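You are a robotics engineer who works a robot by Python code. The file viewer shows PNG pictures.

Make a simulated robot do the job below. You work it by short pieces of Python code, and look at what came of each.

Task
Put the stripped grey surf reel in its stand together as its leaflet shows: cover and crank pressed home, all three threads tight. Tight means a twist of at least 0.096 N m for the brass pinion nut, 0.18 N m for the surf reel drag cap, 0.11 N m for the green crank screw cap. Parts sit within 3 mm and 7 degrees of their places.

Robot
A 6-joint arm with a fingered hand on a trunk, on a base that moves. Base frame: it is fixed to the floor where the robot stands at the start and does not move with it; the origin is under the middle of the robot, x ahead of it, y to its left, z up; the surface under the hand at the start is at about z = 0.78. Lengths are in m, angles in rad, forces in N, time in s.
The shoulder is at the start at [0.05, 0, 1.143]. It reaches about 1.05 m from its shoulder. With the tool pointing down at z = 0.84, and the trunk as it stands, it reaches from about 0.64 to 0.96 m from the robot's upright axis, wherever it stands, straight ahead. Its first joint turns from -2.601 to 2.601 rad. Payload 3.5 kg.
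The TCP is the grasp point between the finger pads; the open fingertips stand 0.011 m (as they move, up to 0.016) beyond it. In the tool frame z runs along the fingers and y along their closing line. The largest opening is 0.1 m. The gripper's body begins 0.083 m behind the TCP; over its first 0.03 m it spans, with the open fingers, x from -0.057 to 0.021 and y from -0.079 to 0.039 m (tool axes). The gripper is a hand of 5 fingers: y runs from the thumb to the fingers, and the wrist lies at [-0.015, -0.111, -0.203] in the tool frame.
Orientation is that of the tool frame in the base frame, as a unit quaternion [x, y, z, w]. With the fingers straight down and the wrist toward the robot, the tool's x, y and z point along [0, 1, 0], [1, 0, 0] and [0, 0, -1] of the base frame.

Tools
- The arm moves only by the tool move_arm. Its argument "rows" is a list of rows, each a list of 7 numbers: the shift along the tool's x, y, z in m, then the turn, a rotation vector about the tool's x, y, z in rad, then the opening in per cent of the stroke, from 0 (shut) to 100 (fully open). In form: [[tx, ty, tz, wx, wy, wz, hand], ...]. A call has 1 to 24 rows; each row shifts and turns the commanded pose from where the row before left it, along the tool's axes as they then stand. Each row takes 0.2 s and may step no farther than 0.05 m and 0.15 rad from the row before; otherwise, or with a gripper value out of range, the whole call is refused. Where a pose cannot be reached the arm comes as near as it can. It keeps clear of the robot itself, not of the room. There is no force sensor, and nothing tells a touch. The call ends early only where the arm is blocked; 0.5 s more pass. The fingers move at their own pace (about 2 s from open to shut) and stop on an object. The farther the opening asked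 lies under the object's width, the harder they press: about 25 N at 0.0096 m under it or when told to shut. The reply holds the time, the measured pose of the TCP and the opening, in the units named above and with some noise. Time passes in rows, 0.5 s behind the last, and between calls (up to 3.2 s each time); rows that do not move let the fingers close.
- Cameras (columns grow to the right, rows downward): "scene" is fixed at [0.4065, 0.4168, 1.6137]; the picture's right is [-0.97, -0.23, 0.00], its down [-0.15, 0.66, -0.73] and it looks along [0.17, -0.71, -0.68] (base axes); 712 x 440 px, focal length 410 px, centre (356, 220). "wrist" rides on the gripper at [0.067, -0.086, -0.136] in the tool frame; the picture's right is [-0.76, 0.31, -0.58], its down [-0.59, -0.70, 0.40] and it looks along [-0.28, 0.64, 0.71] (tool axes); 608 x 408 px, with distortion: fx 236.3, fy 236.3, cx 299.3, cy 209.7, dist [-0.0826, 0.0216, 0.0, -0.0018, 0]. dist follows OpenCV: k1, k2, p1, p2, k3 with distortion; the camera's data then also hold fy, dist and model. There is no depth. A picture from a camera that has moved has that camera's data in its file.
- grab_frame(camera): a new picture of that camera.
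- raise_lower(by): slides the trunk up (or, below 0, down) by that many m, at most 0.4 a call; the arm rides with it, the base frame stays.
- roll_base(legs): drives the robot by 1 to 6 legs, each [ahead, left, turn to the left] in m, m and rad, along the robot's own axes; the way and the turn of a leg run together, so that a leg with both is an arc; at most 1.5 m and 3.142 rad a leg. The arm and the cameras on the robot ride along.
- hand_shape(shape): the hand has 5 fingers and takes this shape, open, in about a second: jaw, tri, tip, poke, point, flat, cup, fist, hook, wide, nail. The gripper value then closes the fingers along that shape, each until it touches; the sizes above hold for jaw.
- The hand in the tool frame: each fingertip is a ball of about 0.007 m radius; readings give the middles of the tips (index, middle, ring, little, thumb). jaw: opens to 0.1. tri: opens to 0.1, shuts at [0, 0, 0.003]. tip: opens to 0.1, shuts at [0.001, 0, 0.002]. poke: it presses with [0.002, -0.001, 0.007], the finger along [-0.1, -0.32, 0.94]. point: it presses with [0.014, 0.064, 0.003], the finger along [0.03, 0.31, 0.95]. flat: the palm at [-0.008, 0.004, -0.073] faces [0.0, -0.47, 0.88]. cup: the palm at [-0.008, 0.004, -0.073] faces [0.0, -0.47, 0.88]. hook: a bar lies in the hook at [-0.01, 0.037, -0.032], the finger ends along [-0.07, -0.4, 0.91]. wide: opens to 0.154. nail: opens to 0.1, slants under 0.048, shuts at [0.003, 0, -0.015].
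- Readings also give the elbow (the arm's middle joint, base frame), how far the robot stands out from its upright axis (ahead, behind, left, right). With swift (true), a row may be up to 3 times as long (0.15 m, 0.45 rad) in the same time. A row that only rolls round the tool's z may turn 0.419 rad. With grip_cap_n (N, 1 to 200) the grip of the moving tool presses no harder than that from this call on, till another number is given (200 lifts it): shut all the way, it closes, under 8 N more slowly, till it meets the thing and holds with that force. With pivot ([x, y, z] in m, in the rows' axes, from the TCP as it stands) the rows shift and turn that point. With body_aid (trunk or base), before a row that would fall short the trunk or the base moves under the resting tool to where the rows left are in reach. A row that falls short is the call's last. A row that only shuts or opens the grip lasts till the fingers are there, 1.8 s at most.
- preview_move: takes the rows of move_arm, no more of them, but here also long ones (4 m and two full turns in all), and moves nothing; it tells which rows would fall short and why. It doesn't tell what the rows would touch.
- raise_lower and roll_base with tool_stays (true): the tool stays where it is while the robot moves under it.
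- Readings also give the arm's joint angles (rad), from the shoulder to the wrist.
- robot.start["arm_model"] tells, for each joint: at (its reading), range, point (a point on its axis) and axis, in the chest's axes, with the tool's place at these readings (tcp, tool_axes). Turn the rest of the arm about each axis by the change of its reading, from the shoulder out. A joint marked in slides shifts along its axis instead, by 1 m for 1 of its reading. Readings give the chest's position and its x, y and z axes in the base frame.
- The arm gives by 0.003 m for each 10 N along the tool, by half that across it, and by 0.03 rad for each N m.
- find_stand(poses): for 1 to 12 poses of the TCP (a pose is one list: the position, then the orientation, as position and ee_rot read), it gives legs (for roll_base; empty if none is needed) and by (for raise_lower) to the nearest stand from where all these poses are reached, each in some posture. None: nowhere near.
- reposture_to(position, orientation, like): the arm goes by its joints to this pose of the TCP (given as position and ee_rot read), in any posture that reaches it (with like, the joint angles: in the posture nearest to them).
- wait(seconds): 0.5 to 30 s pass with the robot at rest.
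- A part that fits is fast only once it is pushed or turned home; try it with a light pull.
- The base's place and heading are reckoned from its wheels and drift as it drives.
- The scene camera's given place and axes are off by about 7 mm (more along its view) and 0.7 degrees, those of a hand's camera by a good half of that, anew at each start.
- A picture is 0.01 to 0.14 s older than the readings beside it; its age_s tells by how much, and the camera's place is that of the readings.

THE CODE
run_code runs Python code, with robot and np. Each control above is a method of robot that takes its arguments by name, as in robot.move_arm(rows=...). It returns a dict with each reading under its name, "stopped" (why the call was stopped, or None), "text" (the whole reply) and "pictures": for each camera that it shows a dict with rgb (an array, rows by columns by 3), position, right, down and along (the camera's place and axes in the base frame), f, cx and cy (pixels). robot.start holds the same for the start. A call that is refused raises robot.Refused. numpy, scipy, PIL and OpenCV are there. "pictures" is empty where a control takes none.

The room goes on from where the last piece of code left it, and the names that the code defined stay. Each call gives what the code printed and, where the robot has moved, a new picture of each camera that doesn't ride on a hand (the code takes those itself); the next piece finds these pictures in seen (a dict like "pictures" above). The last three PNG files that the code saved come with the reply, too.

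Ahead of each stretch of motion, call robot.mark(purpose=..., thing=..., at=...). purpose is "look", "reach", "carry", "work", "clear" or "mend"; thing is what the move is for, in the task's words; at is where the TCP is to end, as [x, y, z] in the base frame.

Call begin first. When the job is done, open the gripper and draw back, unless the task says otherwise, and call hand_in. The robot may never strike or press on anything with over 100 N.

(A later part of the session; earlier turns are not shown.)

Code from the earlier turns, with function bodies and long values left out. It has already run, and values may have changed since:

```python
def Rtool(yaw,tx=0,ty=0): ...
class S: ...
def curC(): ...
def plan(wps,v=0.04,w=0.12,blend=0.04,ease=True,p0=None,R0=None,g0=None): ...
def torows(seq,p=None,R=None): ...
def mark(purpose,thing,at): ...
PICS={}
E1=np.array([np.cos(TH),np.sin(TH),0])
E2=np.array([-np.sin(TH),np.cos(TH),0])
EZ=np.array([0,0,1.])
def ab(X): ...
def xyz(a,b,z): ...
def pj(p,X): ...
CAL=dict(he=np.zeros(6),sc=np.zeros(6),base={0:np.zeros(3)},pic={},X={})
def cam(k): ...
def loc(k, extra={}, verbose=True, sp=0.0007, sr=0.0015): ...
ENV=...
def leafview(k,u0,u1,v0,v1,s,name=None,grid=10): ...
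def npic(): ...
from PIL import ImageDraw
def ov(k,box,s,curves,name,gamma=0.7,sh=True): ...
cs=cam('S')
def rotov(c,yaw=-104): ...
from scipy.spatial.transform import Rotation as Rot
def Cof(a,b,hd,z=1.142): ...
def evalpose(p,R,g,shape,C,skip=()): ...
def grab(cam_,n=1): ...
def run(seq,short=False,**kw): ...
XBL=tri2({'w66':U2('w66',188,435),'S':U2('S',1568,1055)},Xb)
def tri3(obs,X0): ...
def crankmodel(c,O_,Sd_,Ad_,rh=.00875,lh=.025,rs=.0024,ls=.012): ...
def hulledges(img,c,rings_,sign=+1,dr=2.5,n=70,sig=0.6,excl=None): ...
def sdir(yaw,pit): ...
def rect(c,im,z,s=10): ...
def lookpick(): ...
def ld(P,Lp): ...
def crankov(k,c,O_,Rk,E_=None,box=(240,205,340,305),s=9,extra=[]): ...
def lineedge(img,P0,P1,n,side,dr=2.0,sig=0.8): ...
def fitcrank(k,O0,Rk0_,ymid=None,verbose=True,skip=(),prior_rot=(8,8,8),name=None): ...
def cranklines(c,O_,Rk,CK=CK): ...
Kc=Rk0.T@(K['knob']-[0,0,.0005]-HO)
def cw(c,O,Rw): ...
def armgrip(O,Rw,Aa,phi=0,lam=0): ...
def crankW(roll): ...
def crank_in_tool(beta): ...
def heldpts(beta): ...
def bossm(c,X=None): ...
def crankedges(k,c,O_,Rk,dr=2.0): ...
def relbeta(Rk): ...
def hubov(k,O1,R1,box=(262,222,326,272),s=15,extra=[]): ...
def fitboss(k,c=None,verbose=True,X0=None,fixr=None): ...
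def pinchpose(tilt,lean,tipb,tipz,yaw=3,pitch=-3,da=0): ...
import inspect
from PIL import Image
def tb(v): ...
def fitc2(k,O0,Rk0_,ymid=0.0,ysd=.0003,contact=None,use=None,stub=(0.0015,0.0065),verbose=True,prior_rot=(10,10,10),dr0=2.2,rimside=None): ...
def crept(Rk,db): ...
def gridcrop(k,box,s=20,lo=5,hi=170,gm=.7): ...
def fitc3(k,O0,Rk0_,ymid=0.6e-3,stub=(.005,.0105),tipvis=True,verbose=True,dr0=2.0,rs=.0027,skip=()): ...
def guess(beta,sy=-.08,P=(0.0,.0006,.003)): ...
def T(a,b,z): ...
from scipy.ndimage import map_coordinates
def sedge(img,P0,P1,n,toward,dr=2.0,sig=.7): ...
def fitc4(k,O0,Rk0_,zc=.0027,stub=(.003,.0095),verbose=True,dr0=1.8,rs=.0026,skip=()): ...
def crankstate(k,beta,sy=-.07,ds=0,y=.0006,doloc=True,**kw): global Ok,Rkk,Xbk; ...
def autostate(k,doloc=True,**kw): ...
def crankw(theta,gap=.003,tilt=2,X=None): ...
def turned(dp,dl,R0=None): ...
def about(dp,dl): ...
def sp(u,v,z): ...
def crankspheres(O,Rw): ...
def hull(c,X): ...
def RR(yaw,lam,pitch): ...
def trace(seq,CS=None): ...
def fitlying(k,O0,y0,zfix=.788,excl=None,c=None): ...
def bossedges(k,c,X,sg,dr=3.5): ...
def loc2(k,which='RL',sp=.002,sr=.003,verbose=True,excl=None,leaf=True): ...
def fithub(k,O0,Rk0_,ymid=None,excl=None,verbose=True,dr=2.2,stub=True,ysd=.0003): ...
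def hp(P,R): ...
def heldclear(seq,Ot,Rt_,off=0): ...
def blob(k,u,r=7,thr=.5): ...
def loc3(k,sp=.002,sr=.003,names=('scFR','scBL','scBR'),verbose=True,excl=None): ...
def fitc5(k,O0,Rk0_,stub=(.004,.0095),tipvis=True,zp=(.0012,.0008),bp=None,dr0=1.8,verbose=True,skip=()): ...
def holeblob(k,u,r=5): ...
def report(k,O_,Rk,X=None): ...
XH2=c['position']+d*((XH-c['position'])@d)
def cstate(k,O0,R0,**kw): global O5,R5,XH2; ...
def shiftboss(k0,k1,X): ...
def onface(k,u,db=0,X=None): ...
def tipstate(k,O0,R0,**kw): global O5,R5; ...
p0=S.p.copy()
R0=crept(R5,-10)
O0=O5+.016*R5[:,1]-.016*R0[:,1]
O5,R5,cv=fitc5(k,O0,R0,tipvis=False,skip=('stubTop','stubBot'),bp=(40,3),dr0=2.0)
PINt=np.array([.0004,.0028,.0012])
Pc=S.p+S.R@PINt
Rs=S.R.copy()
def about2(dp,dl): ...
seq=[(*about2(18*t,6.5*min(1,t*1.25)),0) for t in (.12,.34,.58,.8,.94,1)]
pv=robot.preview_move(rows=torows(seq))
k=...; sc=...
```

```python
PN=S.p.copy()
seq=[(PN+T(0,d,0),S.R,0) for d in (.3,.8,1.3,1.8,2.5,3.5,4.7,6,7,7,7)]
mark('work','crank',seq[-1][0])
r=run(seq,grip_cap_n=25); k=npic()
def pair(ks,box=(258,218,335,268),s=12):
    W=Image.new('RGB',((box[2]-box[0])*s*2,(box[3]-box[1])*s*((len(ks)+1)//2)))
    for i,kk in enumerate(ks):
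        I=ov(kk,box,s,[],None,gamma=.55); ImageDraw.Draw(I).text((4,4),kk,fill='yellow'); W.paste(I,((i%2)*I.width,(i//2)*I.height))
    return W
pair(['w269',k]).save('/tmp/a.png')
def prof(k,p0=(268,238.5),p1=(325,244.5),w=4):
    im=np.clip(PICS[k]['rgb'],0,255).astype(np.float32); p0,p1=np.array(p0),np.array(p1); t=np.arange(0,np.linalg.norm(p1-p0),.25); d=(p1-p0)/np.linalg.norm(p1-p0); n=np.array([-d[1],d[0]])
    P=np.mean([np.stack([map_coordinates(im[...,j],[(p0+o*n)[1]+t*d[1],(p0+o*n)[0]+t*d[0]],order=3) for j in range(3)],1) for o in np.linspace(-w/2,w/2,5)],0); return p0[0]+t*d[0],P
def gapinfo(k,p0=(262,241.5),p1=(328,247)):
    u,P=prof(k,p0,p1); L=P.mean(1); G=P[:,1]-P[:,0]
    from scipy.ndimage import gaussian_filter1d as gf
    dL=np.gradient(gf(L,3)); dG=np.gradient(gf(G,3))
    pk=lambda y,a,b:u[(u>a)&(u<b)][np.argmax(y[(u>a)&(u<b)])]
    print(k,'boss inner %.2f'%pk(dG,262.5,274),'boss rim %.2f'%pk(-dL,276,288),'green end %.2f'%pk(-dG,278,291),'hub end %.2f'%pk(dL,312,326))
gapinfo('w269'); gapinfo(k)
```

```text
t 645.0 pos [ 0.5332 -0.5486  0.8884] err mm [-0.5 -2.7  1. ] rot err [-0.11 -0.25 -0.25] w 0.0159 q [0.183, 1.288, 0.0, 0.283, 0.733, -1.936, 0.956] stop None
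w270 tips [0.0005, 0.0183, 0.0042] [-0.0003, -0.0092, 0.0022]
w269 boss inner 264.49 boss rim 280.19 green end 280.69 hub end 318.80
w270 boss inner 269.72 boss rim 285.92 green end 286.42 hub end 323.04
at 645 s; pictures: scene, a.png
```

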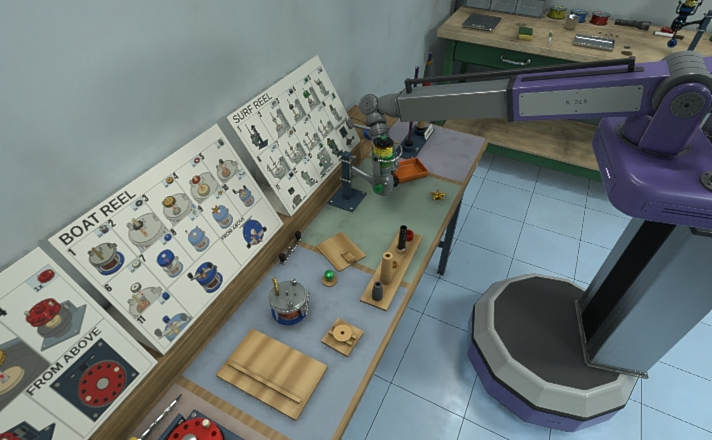

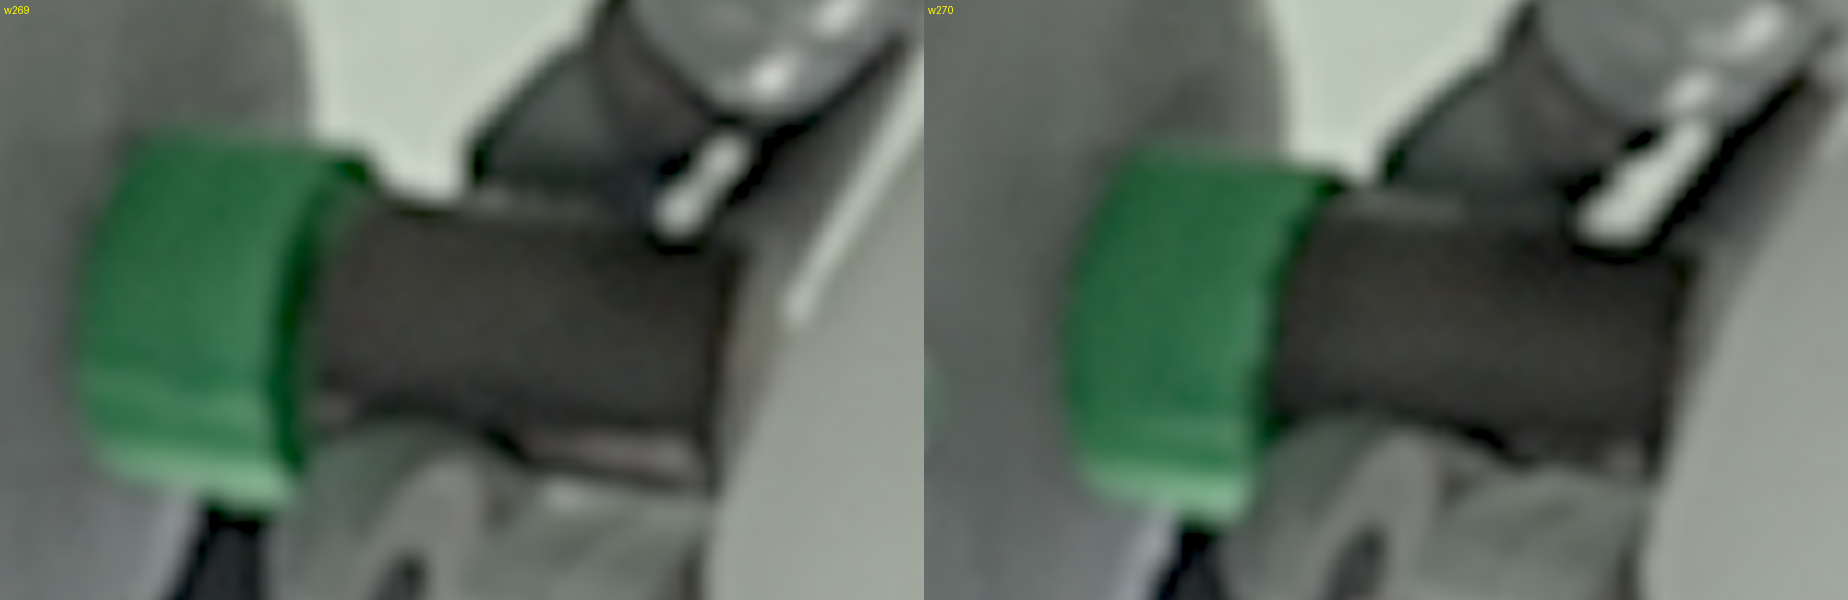

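```python
seq=[(PN+T(0,d,0),S.R,0) for d in (8.3,9.6,10.8,10.8)]
r=run(seq); k=npic()
pair(['w270',k]).save('/tmp/a.png'); gapinfo('w270',(264,237.5),(328,241)); gapinfo(k,(264,237.5),(328,241))
```

```text
t 645.9 pos [ 0.5349 -0.5495  0.8887] err mm [ 0.3 -7.2  1.3] rot err [-0.24 -0.03  0.01] w 0.0159 q [0.182, 1.29, 0.0, 0.283, 0.733, -1.936, 0.96] stop None
w271 tips [0.0013, 0.0175, 0.0043] [-0.0003, -0.0092, 0.0022]
w270 boss inner 270.99 boss rim 286.97 green end 287.46 hub end 322.66
w271 boss inner 271.74 boss rim 287.71 green end 288.21 hub end 323.91
at 646 s; pictures: scene, a.png
```

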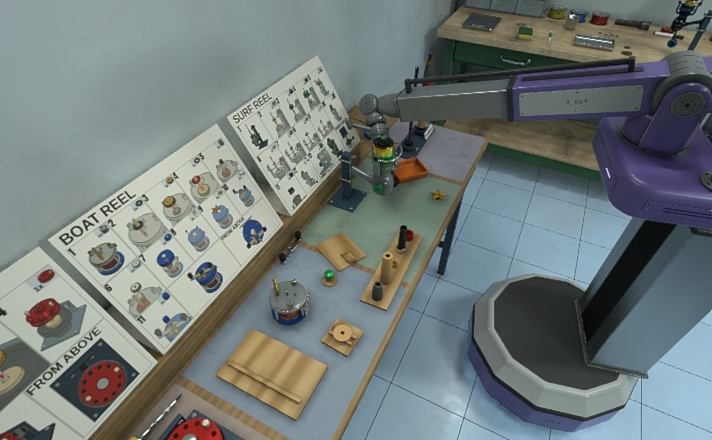

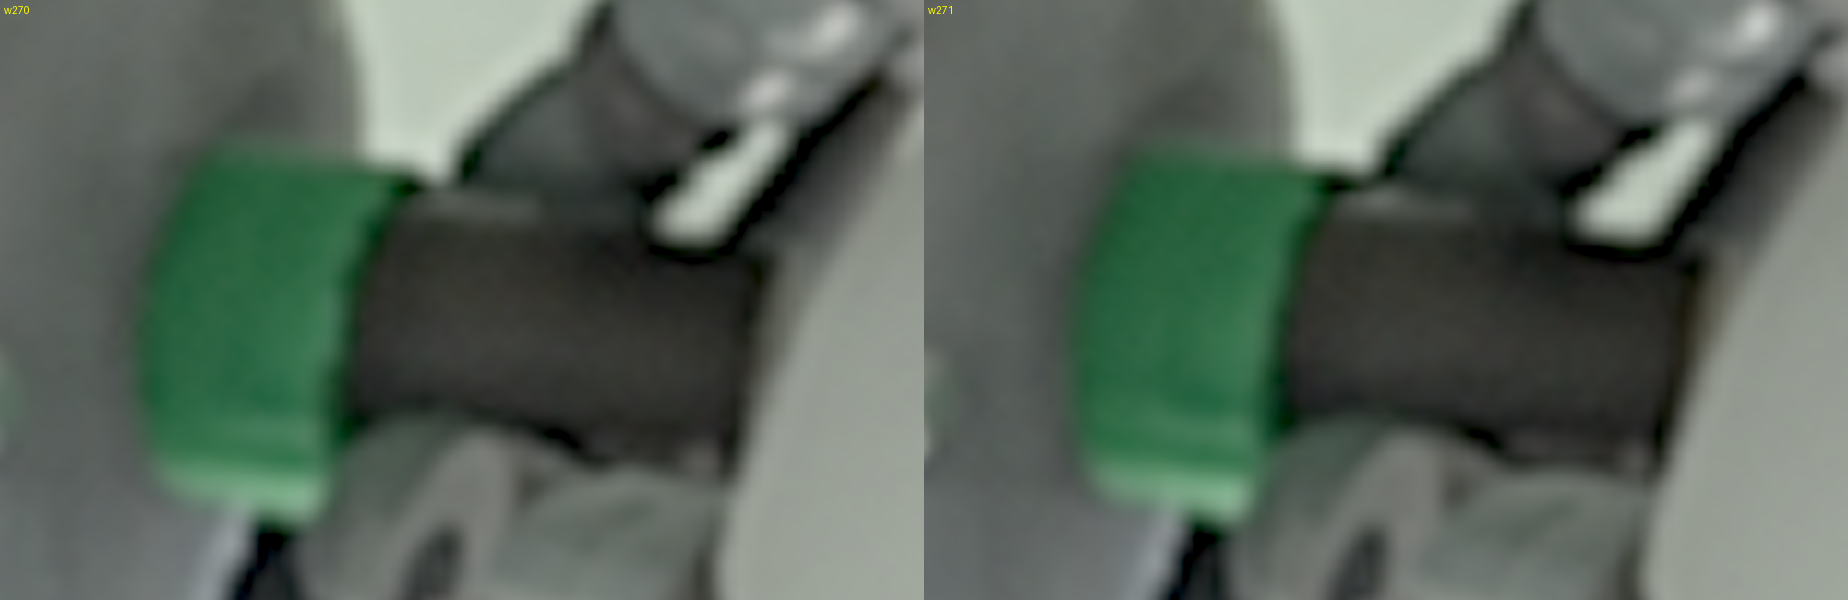

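```python
seq=[(PN+T(0,d,0),S.R,0) for d in (7.5,4.5,2.5,1.5)]
r=run(seq); k=npic()
pair(['w271',k]).save('/tmp/a.png'); gapinfo(k,(262,237.5),(328,241))
```

```text
t 646.8 pos [ 0.5335 -0.5512  0.8872] err mm [ 1.2  0.1 -0.2] rot err [-0.09 -0.33 -0.02] w 0.0142 q [0.188, 1.288, 0.0, 0.281, 0.733, -1.937, 0.953] stop None
w272 tips [0.0013, 0.0175, 0.0043] [0.0017, -0.0099, 0.0018]
w272 boss inner 268.99 boss rim 285.47 green end 285.47 hub end 324.16
at 647 s; pictures: scene, a.png
```

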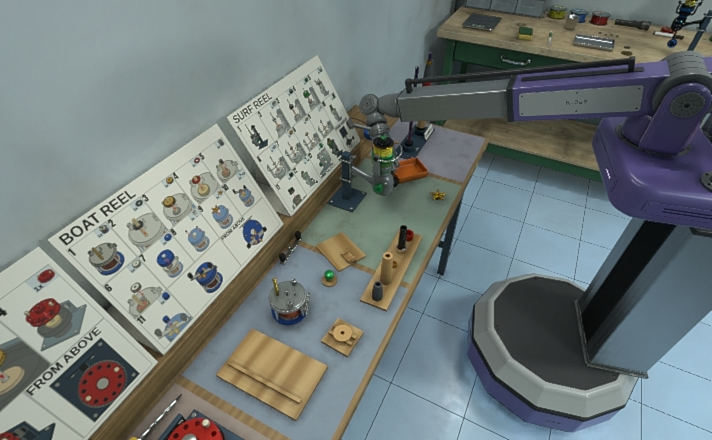

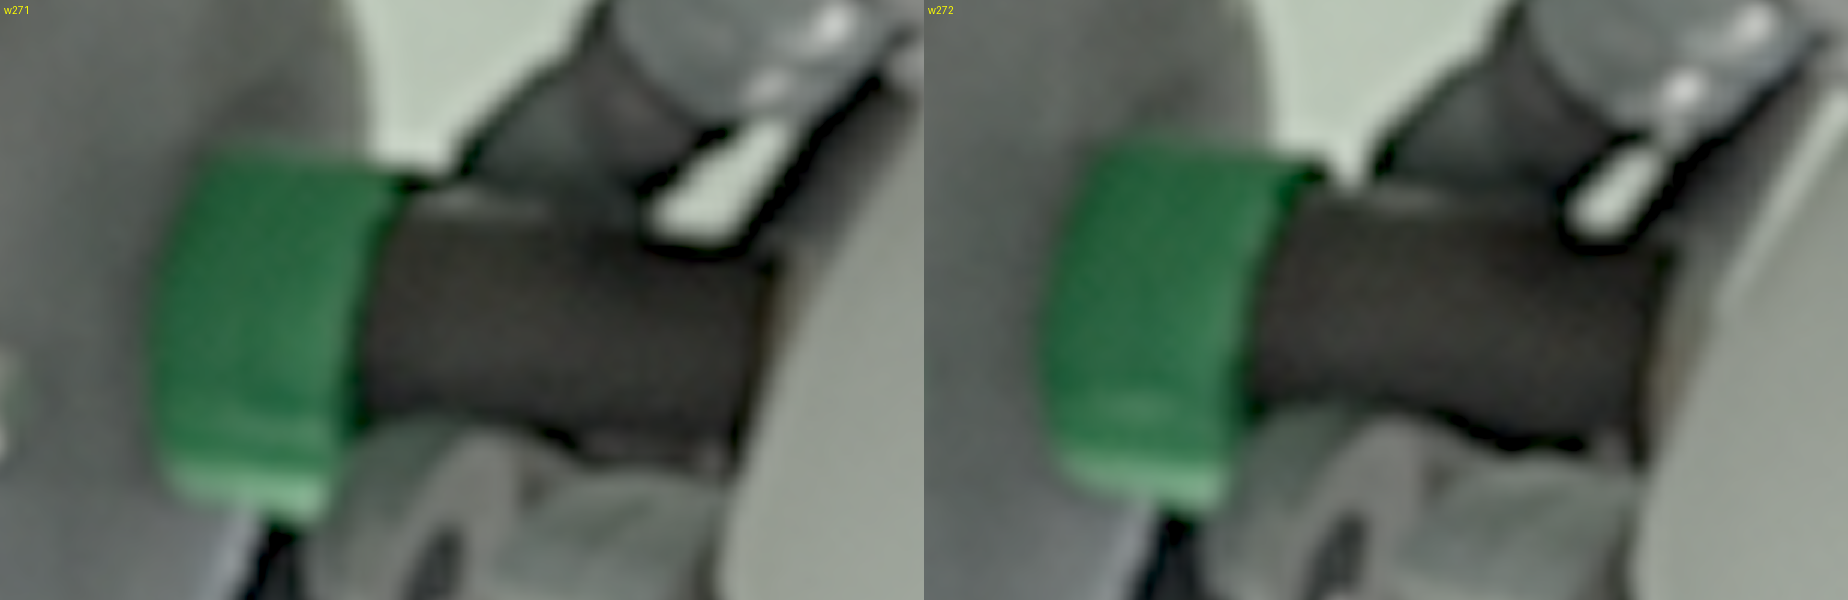

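```python
seq=[(PN+T(0,d,0),S.R,0) for d in (0.2,-1.0)]
r=run(seq); k=npic()
pair(['w272',k]).save('/tmp/a.png'); gapinfo(k,(262,237.5),(328,241)); gapinfo('w269',(262,237.5),(328,241))
```

```text
t 647.4 pos [ 0.5328 -0.5506  0.8879] err mm [1.1 3.1 0.5] rot err [-0.05 -0.48 -0.18] w 0.014 q [0.188, 1.288, 0.0, 0.281, 0.733, -1.936, 0.949] stop None
w273 tips [0.0017, 0.018, 0.0039] [0.0017, -0.0099, 0.0018]
w273 boss inner 267.74 boss rim 283.97 green end 284.47 hub end 323.16
w269 boss inner 265.50 boss rim 280.97 green end 281.47 hub end 323.66
at 647 s; pictures: scene, a.png
```

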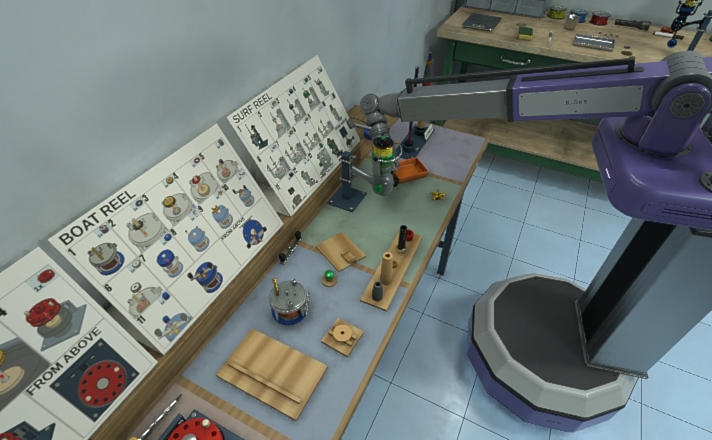

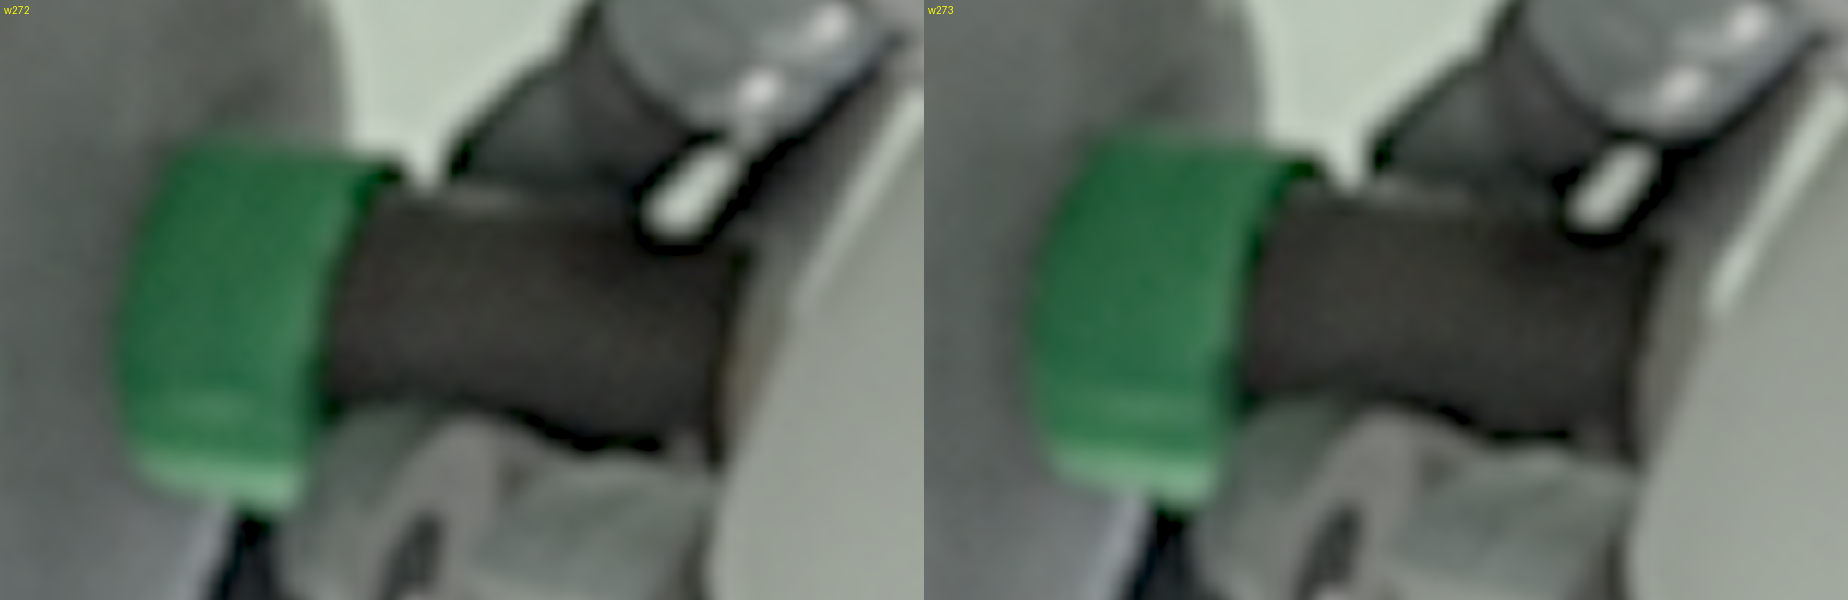

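```python
PNn=PN+T(0,2.8,0); Ocr,Rcr=crankw(0,gap=0,tilt=0); CS=crankspheres(Ocr,Rcr)
# true pose from the hub held in the hand
ptrue=Ocr+.0175*E2-S.R@np.array([.0008,.0038,.0025]); co=PNn-ptrue; print('cmd-true',tb(co)*1e3)
ENV['crank']=lambda P:np.min([np.linalg.norm(P-ab(c_),axis=1)-r_ for c_,r_,_ in CS],0)
Rs=S.R.copy()
wps=[(PNn+T(15,-2,-2),Rs,42,.008),(PNn+T(32,-25,12),Rot.from_rotvec(np.radians(-10)*E2).as_matrix()@Rs,42,.025),(PNn+T(10,-55,70),RR(90,35,50),42,.04)]
seq=plan(wps,w=.13,p0=PNn,g0=42,blend=.012)
trace([(p-co,R,g) for p,R,g in [(PNn,Rs,42)]+seq],CS)
print(S.last['text'])
```

```text
cmd-true [ 0.9522  1.414  -0.5025]
[ 0.19  1.29  0.    0.28  0.73 -1.94  0.95] 0.0 1 ('index', 'arm') crank 1 index
[ 0.19  1.29  0.    0.29  0.73 -1.94  0.95] 0.0 3 ('index', 'arm') crank 3 index
[ 0.19  1.29  0.    0.29  0.73 -1.95  0.95] 0.0 7 ('index', 'arm') crank 7 index
[ 0.2   1.3   0.    0.29  0.71 -1.92  0.91] 0.0 11 ('index', 'arm') armR 10 thumb
[ 0.22  1.33  0.    0.28  0.68 -1.86  0.84] 0.0 19 ('index', 'hub') armR 16 thumb
[ 0.22  1.36  0.    0.27  0.63 -1.82  0.76] 0.0 21 ('index', 'hub') armR 19 thumb
[ 0.22  1.39  0.    0.25  0.59 -1.78  0.68] 0.0 24 ('index', 'hub') armR 24 thumb
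[ 0.22  1.42  0.    0.23  0.55 -1.73  0.61] 0.0 31 ('index', 'hub') armR 30 thumb
[ 0.22  1.44  0.    0.21  0.52 -1.68  0.53] 0.0 40 ('index', 'hub') armR 35 thumb
[ 0.22  1.47  0.    0.19  0.49 -1.62  0.46] 0.0 50 ('index', 'hub') armR 41 thumb
[ 0.22  1.48  0.    0.18  0.48 -1.6   0.43] 0.0 55 ('index', 'hub') armR 44 thumb
clock: 647.4
position: [0.5265, -0.5494, 0.8879]
ee_rot: [-0.676, -0.148, 0.186, 0.697]
grip_width: 0.014
shape: tip
fingertips: [[0.0017, 0.018, 0.0039], [-0.0081, -0.0156, -0.0496], [-0.0225, -0.0191, -0.0549], [-0.0324, -0.0176, -0.0623], [0.0017, -0.0099, 0.0018]]
joint angles: [0.188, 1.288, 0.0, 0.281, 0.733, -1.936, 0.949]
elbow: [0.5169, -0.7214, 1.0193]
joints allow a turn about the tool's z of: [0.0, -2.094]
trunk travel left (down, up): [-0.7, 0.01]
robot x, y, heading: [-0.1557, -0.5981, -0.01]
stands out: [0.838, 0.342, 0.314, 0.312]
chest position: [-0.153, -0.5932, 1.2055]
chest axes: [[0.9999, -0.01, -0.0018], [0.01, 0.9999, -0.0007], [0.0018, 0.0007, 1.0]]
at 647 s; pictures: none, as the robot has not moved
```

```python
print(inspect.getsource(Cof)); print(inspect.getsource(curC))
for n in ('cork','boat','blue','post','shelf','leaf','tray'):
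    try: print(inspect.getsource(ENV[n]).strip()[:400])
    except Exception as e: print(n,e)
def Rpsi(psi):
    t=np.radians(psi); y=-(np.cos(t)*EZ+np.sin(t)*E1); z=-E2; return np.c_[np.cross(y,z),y,z]
PS=XBL+.013*E2
def psirange(C,cl=.008):
    out=[]; q0=np.array([0,1.5,0,0.15,0,-1.0,0])
    for psi in range(-60,136,10):
        R=Rpsi(psi); q,e,c3=evalpose(PS,R,32,'tri',C,skip=('boss',)); ok=e<1e-4 and c3[0][1]>=cl*1e3 and abs(q[5])<1.97 and .006<q[3]<.325
        out.append((psi,ok,e,c3[0],q))
    return out
res=[]
for z in (1.205,1.1):
  for a in (0,.04,.08):
    for b in (0,.1,.2,.3):
        o=psirange(Cof(a,b,0,z)); ok=[x[0] for x in o if x[1]]
        print(z,a,b,(min(ok),max(ok),len(ok)) if ok else None,[(x[0],round(x[2],3),x[3],x[4][[3,5]].round(2)) for x in o if ok and x[0] in (min(ok)-10,max(ok)+10)])
```

```text
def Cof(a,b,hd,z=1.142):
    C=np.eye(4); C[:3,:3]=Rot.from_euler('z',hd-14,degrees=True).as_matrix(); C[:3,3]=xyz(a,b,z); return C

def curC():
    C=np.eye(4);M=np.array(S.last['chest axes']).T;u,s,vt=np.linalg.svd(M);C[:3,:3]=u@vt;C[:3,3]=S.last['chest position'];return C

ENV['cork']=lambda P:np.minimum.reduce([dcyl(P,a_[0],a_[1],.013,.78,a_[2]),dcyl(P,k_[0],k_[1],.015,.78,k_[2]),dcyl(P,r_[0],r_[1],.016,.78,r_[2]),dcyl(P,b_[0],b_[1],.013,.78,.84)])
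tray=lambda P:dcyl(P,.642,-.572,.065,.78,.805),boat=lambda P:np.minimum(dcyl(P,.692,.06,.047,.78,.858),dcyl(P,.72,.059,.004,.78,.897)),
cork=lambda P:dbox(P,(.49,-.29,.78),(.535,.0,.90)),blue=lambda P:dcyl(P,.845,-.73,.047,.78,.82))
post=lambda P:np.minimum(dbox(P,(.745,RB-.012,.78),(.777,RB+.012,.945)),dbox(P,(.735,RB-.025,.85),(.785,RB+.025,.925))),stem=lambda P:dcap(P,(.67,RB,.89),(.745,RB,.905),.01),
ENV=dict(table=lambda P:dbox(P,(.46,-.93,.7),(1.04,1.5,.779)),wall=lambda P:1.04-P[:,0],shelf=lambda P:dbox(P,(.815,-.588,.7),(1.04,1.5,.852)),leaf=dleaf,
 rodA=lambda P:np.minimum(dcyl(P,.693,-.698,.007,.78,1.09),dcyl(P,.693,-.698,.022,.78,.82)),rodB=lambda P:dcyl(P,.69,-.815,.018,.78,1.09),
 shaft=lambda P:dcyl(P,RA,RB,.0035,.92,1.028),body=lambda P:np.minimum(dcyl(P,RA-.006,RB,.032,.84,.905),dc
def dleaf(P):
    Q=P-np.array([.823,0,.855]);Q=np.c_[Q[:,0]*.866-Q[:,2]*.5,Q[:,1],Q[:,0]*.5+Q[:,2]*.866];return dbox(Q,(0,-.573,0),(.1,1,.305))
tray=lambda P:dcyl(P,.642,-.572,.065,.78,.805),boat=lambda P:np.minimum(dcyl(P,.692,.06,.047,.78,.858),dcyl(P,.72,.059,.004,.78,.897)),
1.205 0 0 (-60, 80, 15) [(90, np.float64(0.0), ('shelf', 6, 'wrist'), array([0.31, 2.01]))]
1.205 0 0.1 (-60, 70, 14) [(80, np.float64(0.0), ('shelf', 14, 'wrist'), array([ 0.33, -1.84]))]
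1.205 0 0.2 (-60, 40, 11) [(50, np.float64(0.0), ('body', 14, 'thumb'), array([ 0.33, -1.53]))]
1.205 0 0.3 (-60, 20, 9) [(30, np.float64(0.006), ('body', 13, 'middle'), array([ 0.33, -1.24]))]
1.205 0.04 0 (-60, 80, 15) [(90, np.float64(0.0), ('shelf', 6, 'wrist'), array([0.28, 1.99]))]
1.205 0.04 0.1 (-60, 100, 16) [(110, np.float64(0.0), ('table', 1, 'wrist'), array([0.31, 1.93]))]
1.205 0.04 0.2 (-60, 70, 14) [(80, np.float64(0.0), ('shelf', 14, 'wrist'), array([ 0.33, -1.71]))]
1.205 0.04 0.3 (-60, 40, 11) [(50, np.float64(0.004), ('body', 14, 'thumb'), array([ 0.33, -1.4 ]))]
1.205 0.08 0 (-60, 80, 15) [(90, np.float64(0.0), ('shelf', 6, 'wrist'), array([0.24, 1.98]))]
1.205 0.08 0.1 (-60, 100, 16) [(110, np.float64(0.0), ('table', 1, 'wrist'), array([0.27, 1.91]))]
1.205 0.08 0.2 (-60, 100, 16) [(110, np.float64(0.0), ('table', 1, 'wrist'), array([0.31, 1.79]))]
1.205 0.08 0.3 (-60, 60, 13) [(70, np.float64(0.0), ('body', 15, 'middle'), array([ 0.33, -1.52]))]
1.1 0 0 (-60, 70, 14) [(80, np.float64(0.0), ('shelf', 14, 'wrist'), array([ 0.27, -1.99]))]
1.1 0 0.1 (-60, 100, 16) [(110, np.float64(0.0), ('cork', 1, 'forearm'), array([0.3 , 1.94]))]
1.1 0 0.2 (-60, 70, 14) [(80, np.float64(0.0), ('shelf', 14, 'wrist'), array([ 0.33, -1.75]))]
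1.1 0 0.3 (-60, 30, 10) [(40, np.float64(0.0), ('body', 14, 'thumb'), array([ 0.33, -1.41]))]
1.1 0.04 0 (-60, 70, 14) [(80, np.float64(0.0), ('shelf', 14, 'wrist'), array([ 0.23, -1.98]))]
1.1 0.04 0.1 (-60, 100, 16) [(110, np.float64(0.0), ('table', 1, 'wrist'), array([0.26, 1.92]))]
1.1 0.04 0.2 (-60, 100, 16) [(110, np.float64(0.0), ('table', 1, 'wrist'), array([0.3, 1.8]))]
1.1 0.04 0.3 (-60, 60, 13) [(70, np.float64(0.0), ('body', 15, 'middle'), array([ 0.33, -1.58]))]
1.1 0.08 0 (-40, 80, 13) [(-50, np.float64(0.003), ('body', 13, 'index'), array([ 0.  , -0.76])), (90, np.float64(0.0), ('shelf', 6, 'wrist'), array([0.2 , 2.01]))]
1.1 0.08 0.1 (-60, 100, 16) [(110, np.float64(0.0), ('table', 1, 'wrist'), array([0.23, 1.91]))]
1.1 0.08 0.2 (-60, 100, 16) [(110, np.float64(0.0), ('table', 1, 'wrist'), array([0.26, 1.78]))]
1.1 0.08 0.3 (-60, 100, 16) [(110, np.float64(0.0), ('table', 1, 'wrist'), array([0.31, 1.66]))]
at 647 s; pictures: none, as the robot has not moved
```

```python
mark('clear','crank',PNn+T(15,-2,-2))
r=run([(PN+T(0,1.5,0),Rs,0),(PNn,Rs,0),(PNn,Rs,0),(PNn,Rs,36),(PNn+T(5,0,-1),Rs,38),(PNn+T(14,-1.5,-2),Rs,40)]); k=npic()
pair(['w273',k],box=(235,205,335,275),s=9).save('/tmp/a.png')
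sc=grab('scene',8); PICS['s'+k]=sc
ov(sc,(365,150,425,205),18,[np.vstack([pj(cs,(lambda O,R:(O+R@Kc)[None])(*crankw(th,gap=0,tilt=0))) for th in range(-20,41,10)]),cw(cs,*crankw(0,gap=0,tilt=0))[3]],'/tmp/b.png',gamma=.6)
```

```text
t 650.1 pos [ 0.5459 -0.5532  0.8863] err mm [0.  1.7 0.9] rot err [ 0.01 -0.05 -0.1 ] w 0.0398 q [0.187, 1.29, 0.0, 0.297, 0.735, -1.943, 0.955] stop None
w274 tips [0.0002, 0.027, 0.0039] [0.0001, -0.0283, 0.003]
at 650 s; pictures: scene, a.png, b.png
```

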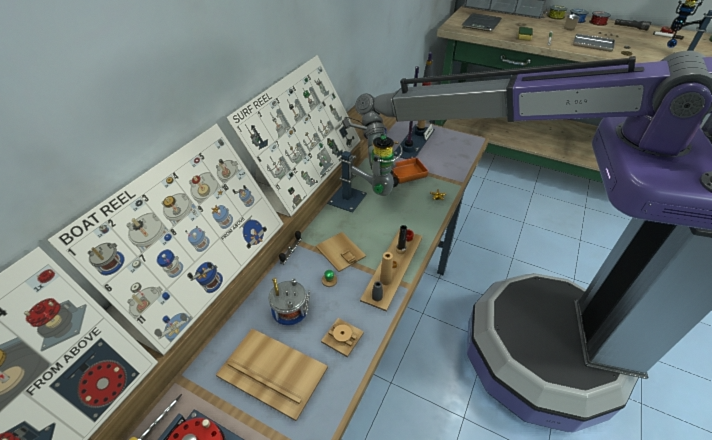

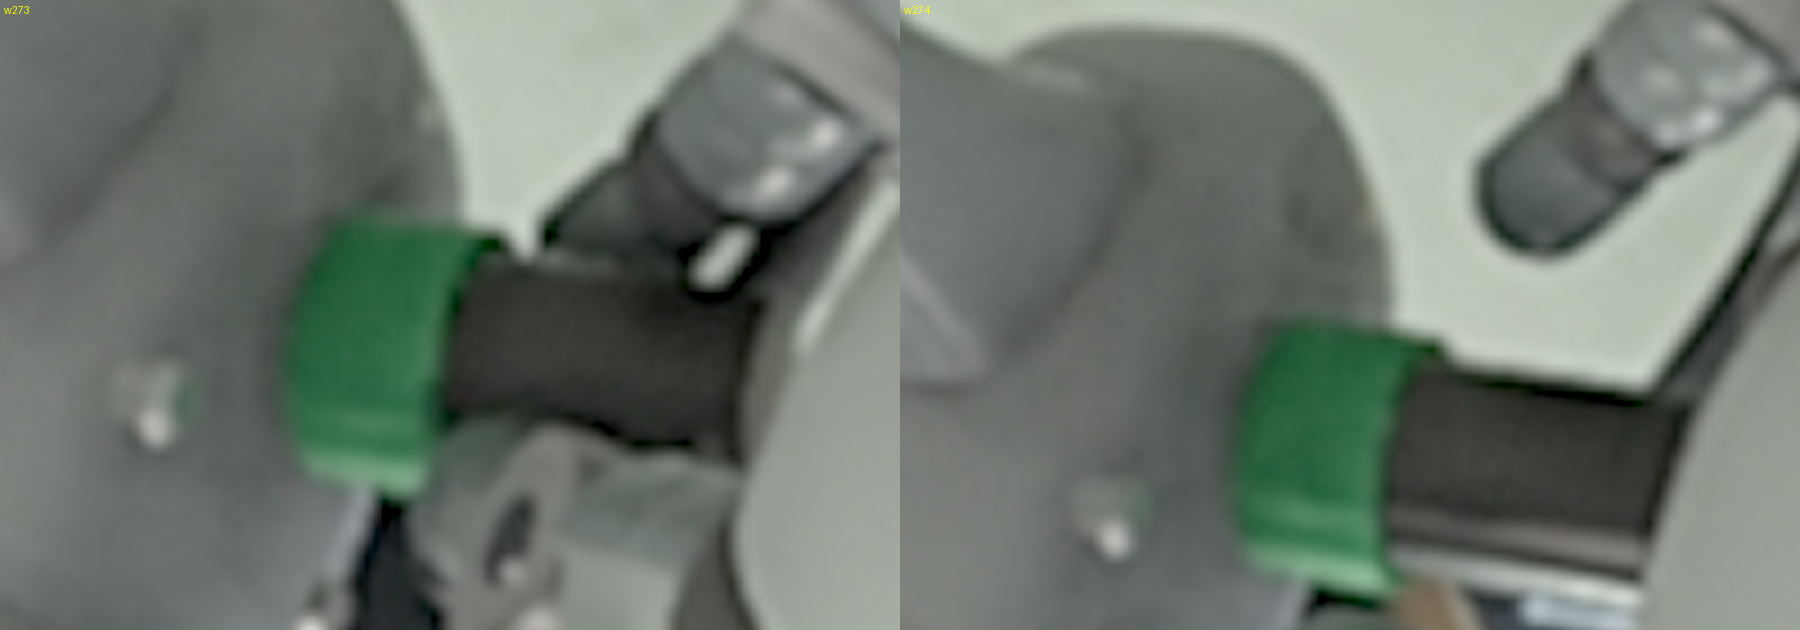

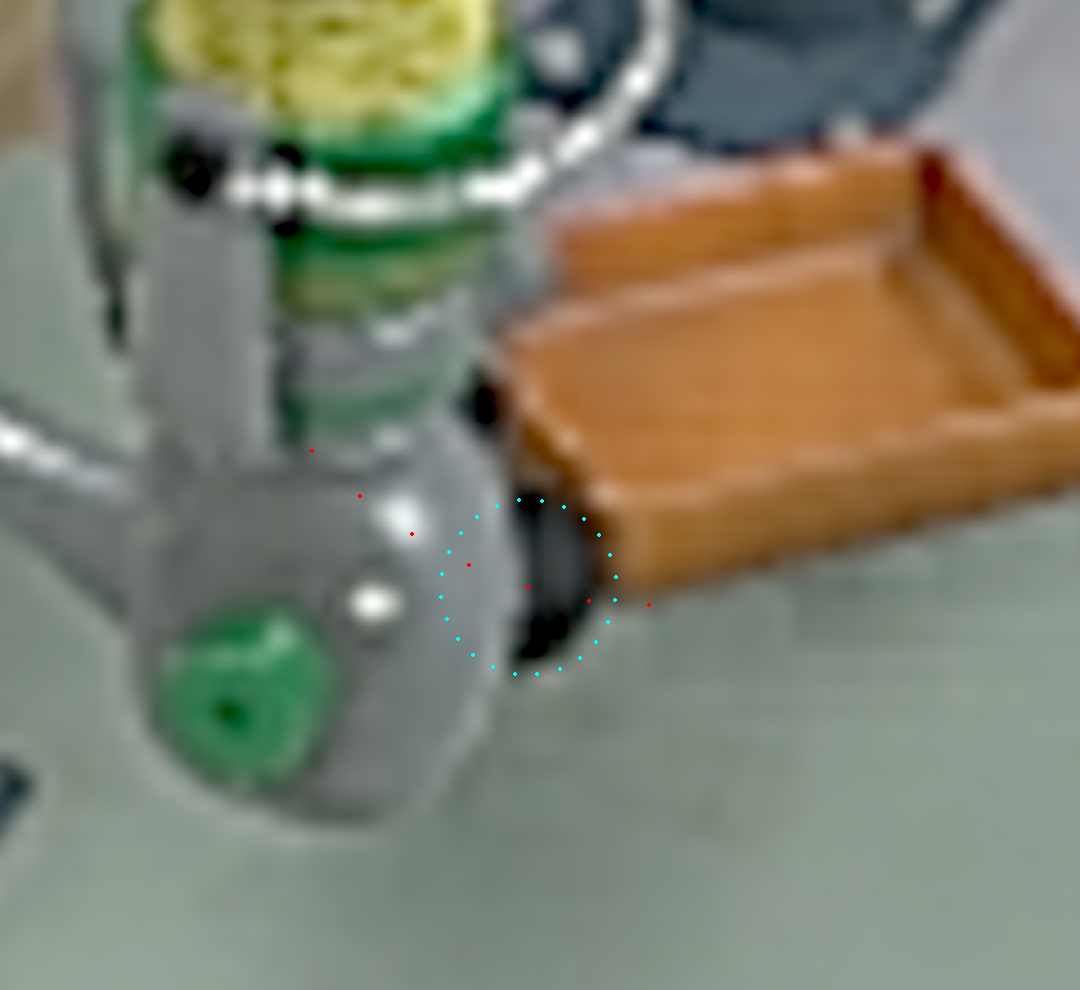

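```python
wps=[(PNn+T(32,-25,12),Rot.from_rotvec(np.radians(-9)*E2).as_matrix()@Rs,42,.025),(PNn+T(10,-62,80),RR(92,30,48),45,.045),(xyz(.60,-.53,1.075),Rtool(32-14),50,.045)]
seq=plan(wps,w=.14,blend=.03); print(len(seq)); trace(seq,CS)
pv=robot.preview_move(rows=torows(seq)); print(pv['text'][:60])
```

```text
17
[ 0.2   1.3   0.    0.3   0.71 -1.92  0.91] 0.0 12 ('index', 'arm') armR 10 thumb
[ 0.22  1.34  0.    0.28  0.67 -1.87  0.83] 0.0 19 ('index', 'hub') armR 16 thumb
[ 0.22  1.37  0.    0.27  0.61 -1.83  0.74] 0.0 22 ('index', 'hub') armR 20 thumb
[ 0.21  1.4   0.    0.25  0.56 -1.79  0.65] 0.0 28 ('index', 'hub') armR 26 thumb
[ 0.21  1.43  0.    0.24  0.51 -1.75  0.56] 0.0 37 ('index', 'hub') armR 33 thumb
[ 0.21  1.47  0.    0.22  0.46 -1.7   0.47] 0.0 48 ('index', 'hub') armR 40 thumb
[ 0.2   1.5   0.    0.2   0.42 -1.64  0.38] 0.0 60 ('index', 'hub') bail 47 thumb
[ 0.2   1.52  0.    0.18  0.39 -1.6   0.29] 0.0 73 ('index', 'hub') bail 54 thumb
[ 0.2   1.55  0.    0.16  0.36 -1.55  0.2 ] 0.0 86 ('index', 'hub') armR 59 index
[ 0.19  1.58  0.    0.13  0.33 -1.51  0.1 ] 0.0 100 ('index', 'hub') armR 65 index
[ 0.19  1.61  0.    0.11  0.31 -1.46  0.  ] 0.0 114 ('index', 'hub') bail 69 index
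[ 0.2   1.63  0.    0.09  0.3  -1.41 -0.1 ] 0.0 128 ('index', 'hub') bail 75 index
[ 0.2   1.66  0.    0.07  0.29 -1.36 -0.2 ] 0.0 143 ('index', 'hub') bail 82 index
[ 0.21  1.68  0.    0.05  0.3  -1.3  -0.31] 0.0 158 ('index', 'hub') bail 90 index
[ 0.22  1.7   0.    0.02  0.31 -1.25 -0.42] 0.0 173 ('index', 'hub') bail 101 index
[ 0.23  1.72  0.    0.    0.34 -1.2  -0.55] 0.0 188 ('index', 'hub') bail 112 index
[ 0.24  1.73  0.    0.    0.36 -1.19 -0.61] 0.0065 195 ('index', 'hub') bail 118 index
would fall short: row 17 (row 17: joint 3 at its end (1 is a
at 650 s; pictures: scene
```

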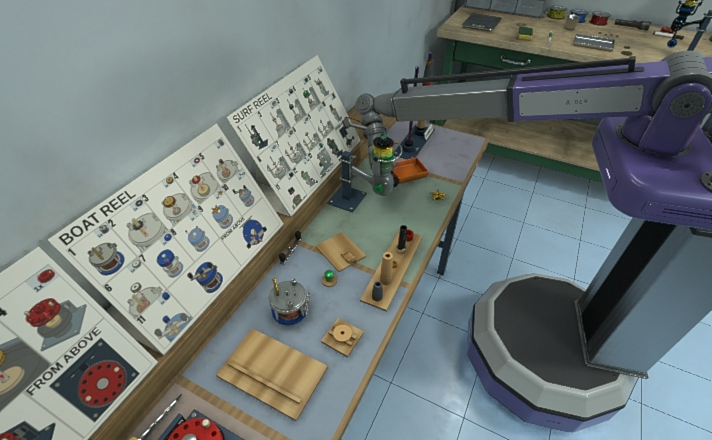

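```python
wps[-1]=(xyz(.62,-.52,1.082),Rtool(30-14),50,.048)
seq=plan(wps,w=.14,blend=.03); pv=robot.preview_move(rows=torows(seq)); print(pv['text'][:60])
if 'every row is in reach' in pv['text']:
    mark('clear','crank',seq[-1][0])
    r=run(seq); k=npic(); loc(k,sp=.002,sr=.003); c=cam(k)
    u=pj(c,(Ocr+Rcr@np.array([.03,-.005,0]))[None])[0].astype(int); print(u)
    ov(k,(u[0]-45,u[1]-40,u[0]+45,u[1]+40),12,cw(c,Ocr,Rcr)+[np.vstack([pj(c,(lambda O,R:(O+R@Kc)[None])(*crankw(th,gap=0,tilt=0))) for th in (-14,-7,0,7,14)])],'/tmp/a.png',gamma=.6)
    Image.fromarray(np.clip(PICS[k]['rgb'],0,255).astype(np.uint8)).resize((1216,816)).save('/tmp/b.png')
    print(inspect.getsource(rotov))
```

```text
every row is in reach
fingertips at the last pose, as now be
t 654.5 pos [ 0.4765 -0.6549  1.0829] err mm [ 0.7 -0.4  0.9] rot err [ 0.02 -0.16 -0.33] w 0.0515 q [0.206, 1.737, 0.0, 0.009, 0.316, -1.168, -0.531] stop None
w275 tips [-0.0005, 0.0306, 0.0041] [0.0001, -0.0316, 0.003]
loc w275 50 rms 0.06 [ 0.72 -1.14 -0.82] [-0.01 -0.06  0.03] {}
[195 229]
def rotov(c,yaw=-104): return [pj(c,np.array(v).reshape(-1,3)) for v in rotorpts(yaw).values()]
at 654 s; pictures: scene, a.png, b.png
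```

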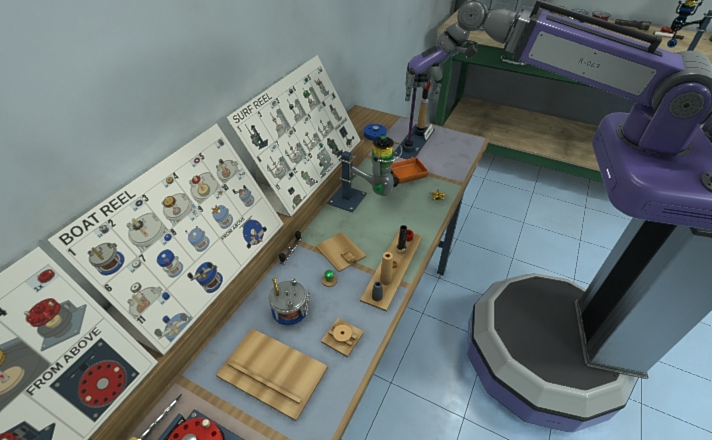

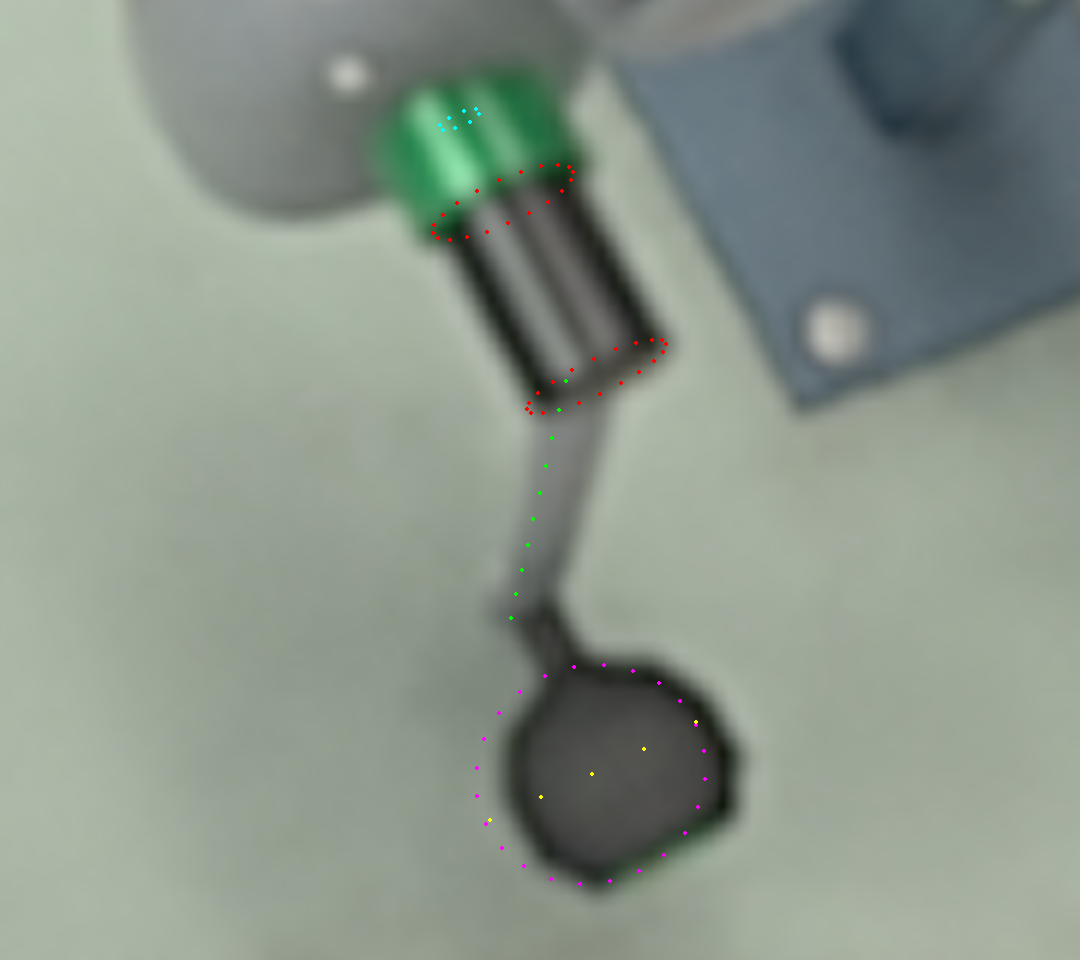

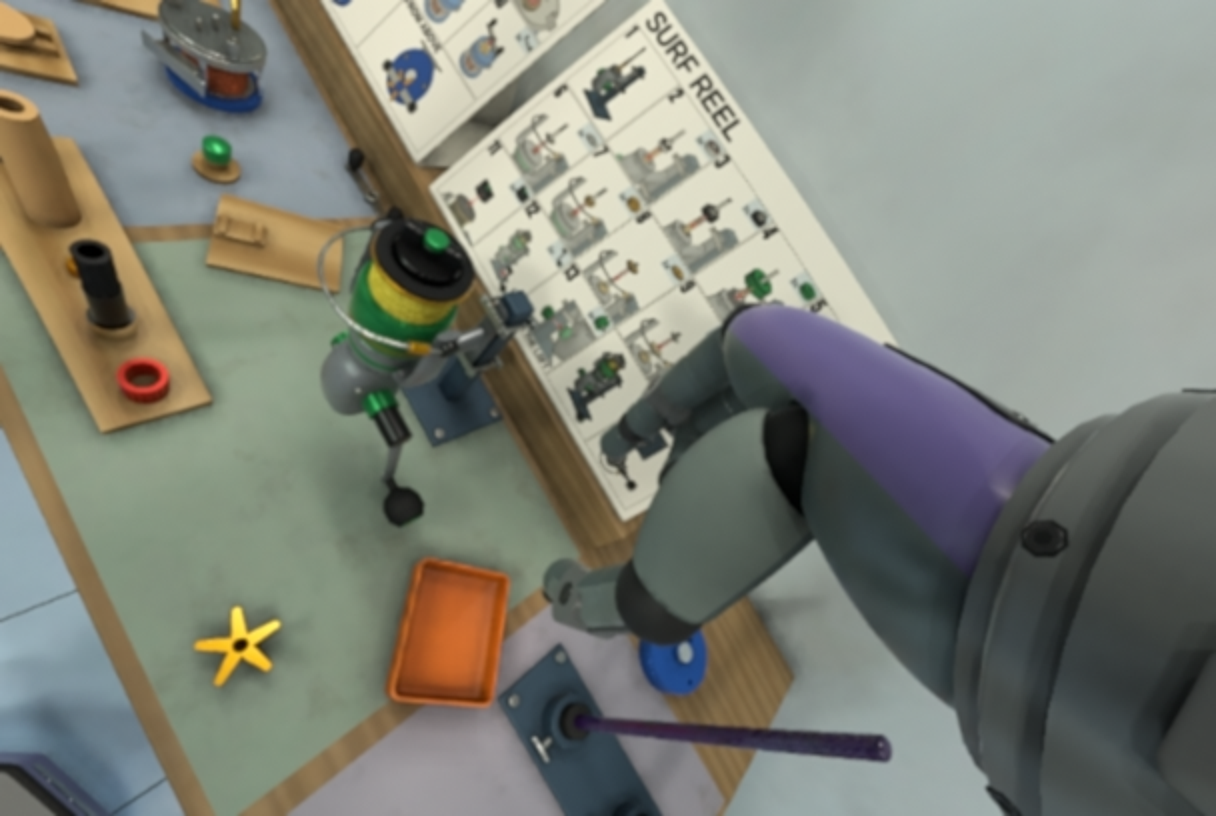

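```python
ov('w256',(470,0,608,75),13,[],'/tmp/a.png',gamma=.9)
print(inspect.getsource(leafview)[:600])
k='w275'; c=cam(k); ov(k,(150,95,270,200),12,rotov(c),'/tmp/b.png',gamma=.7)
```

```text
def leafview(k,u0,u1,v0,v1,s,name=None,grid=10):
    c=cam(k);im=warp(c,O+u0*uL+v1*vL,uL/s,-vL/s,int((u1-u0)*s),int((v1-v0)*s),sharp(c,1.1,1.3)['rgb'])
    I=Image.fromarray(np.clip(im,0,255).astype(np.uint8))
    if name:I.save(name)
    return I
at 654 s; pictures: a.png, b.png
```

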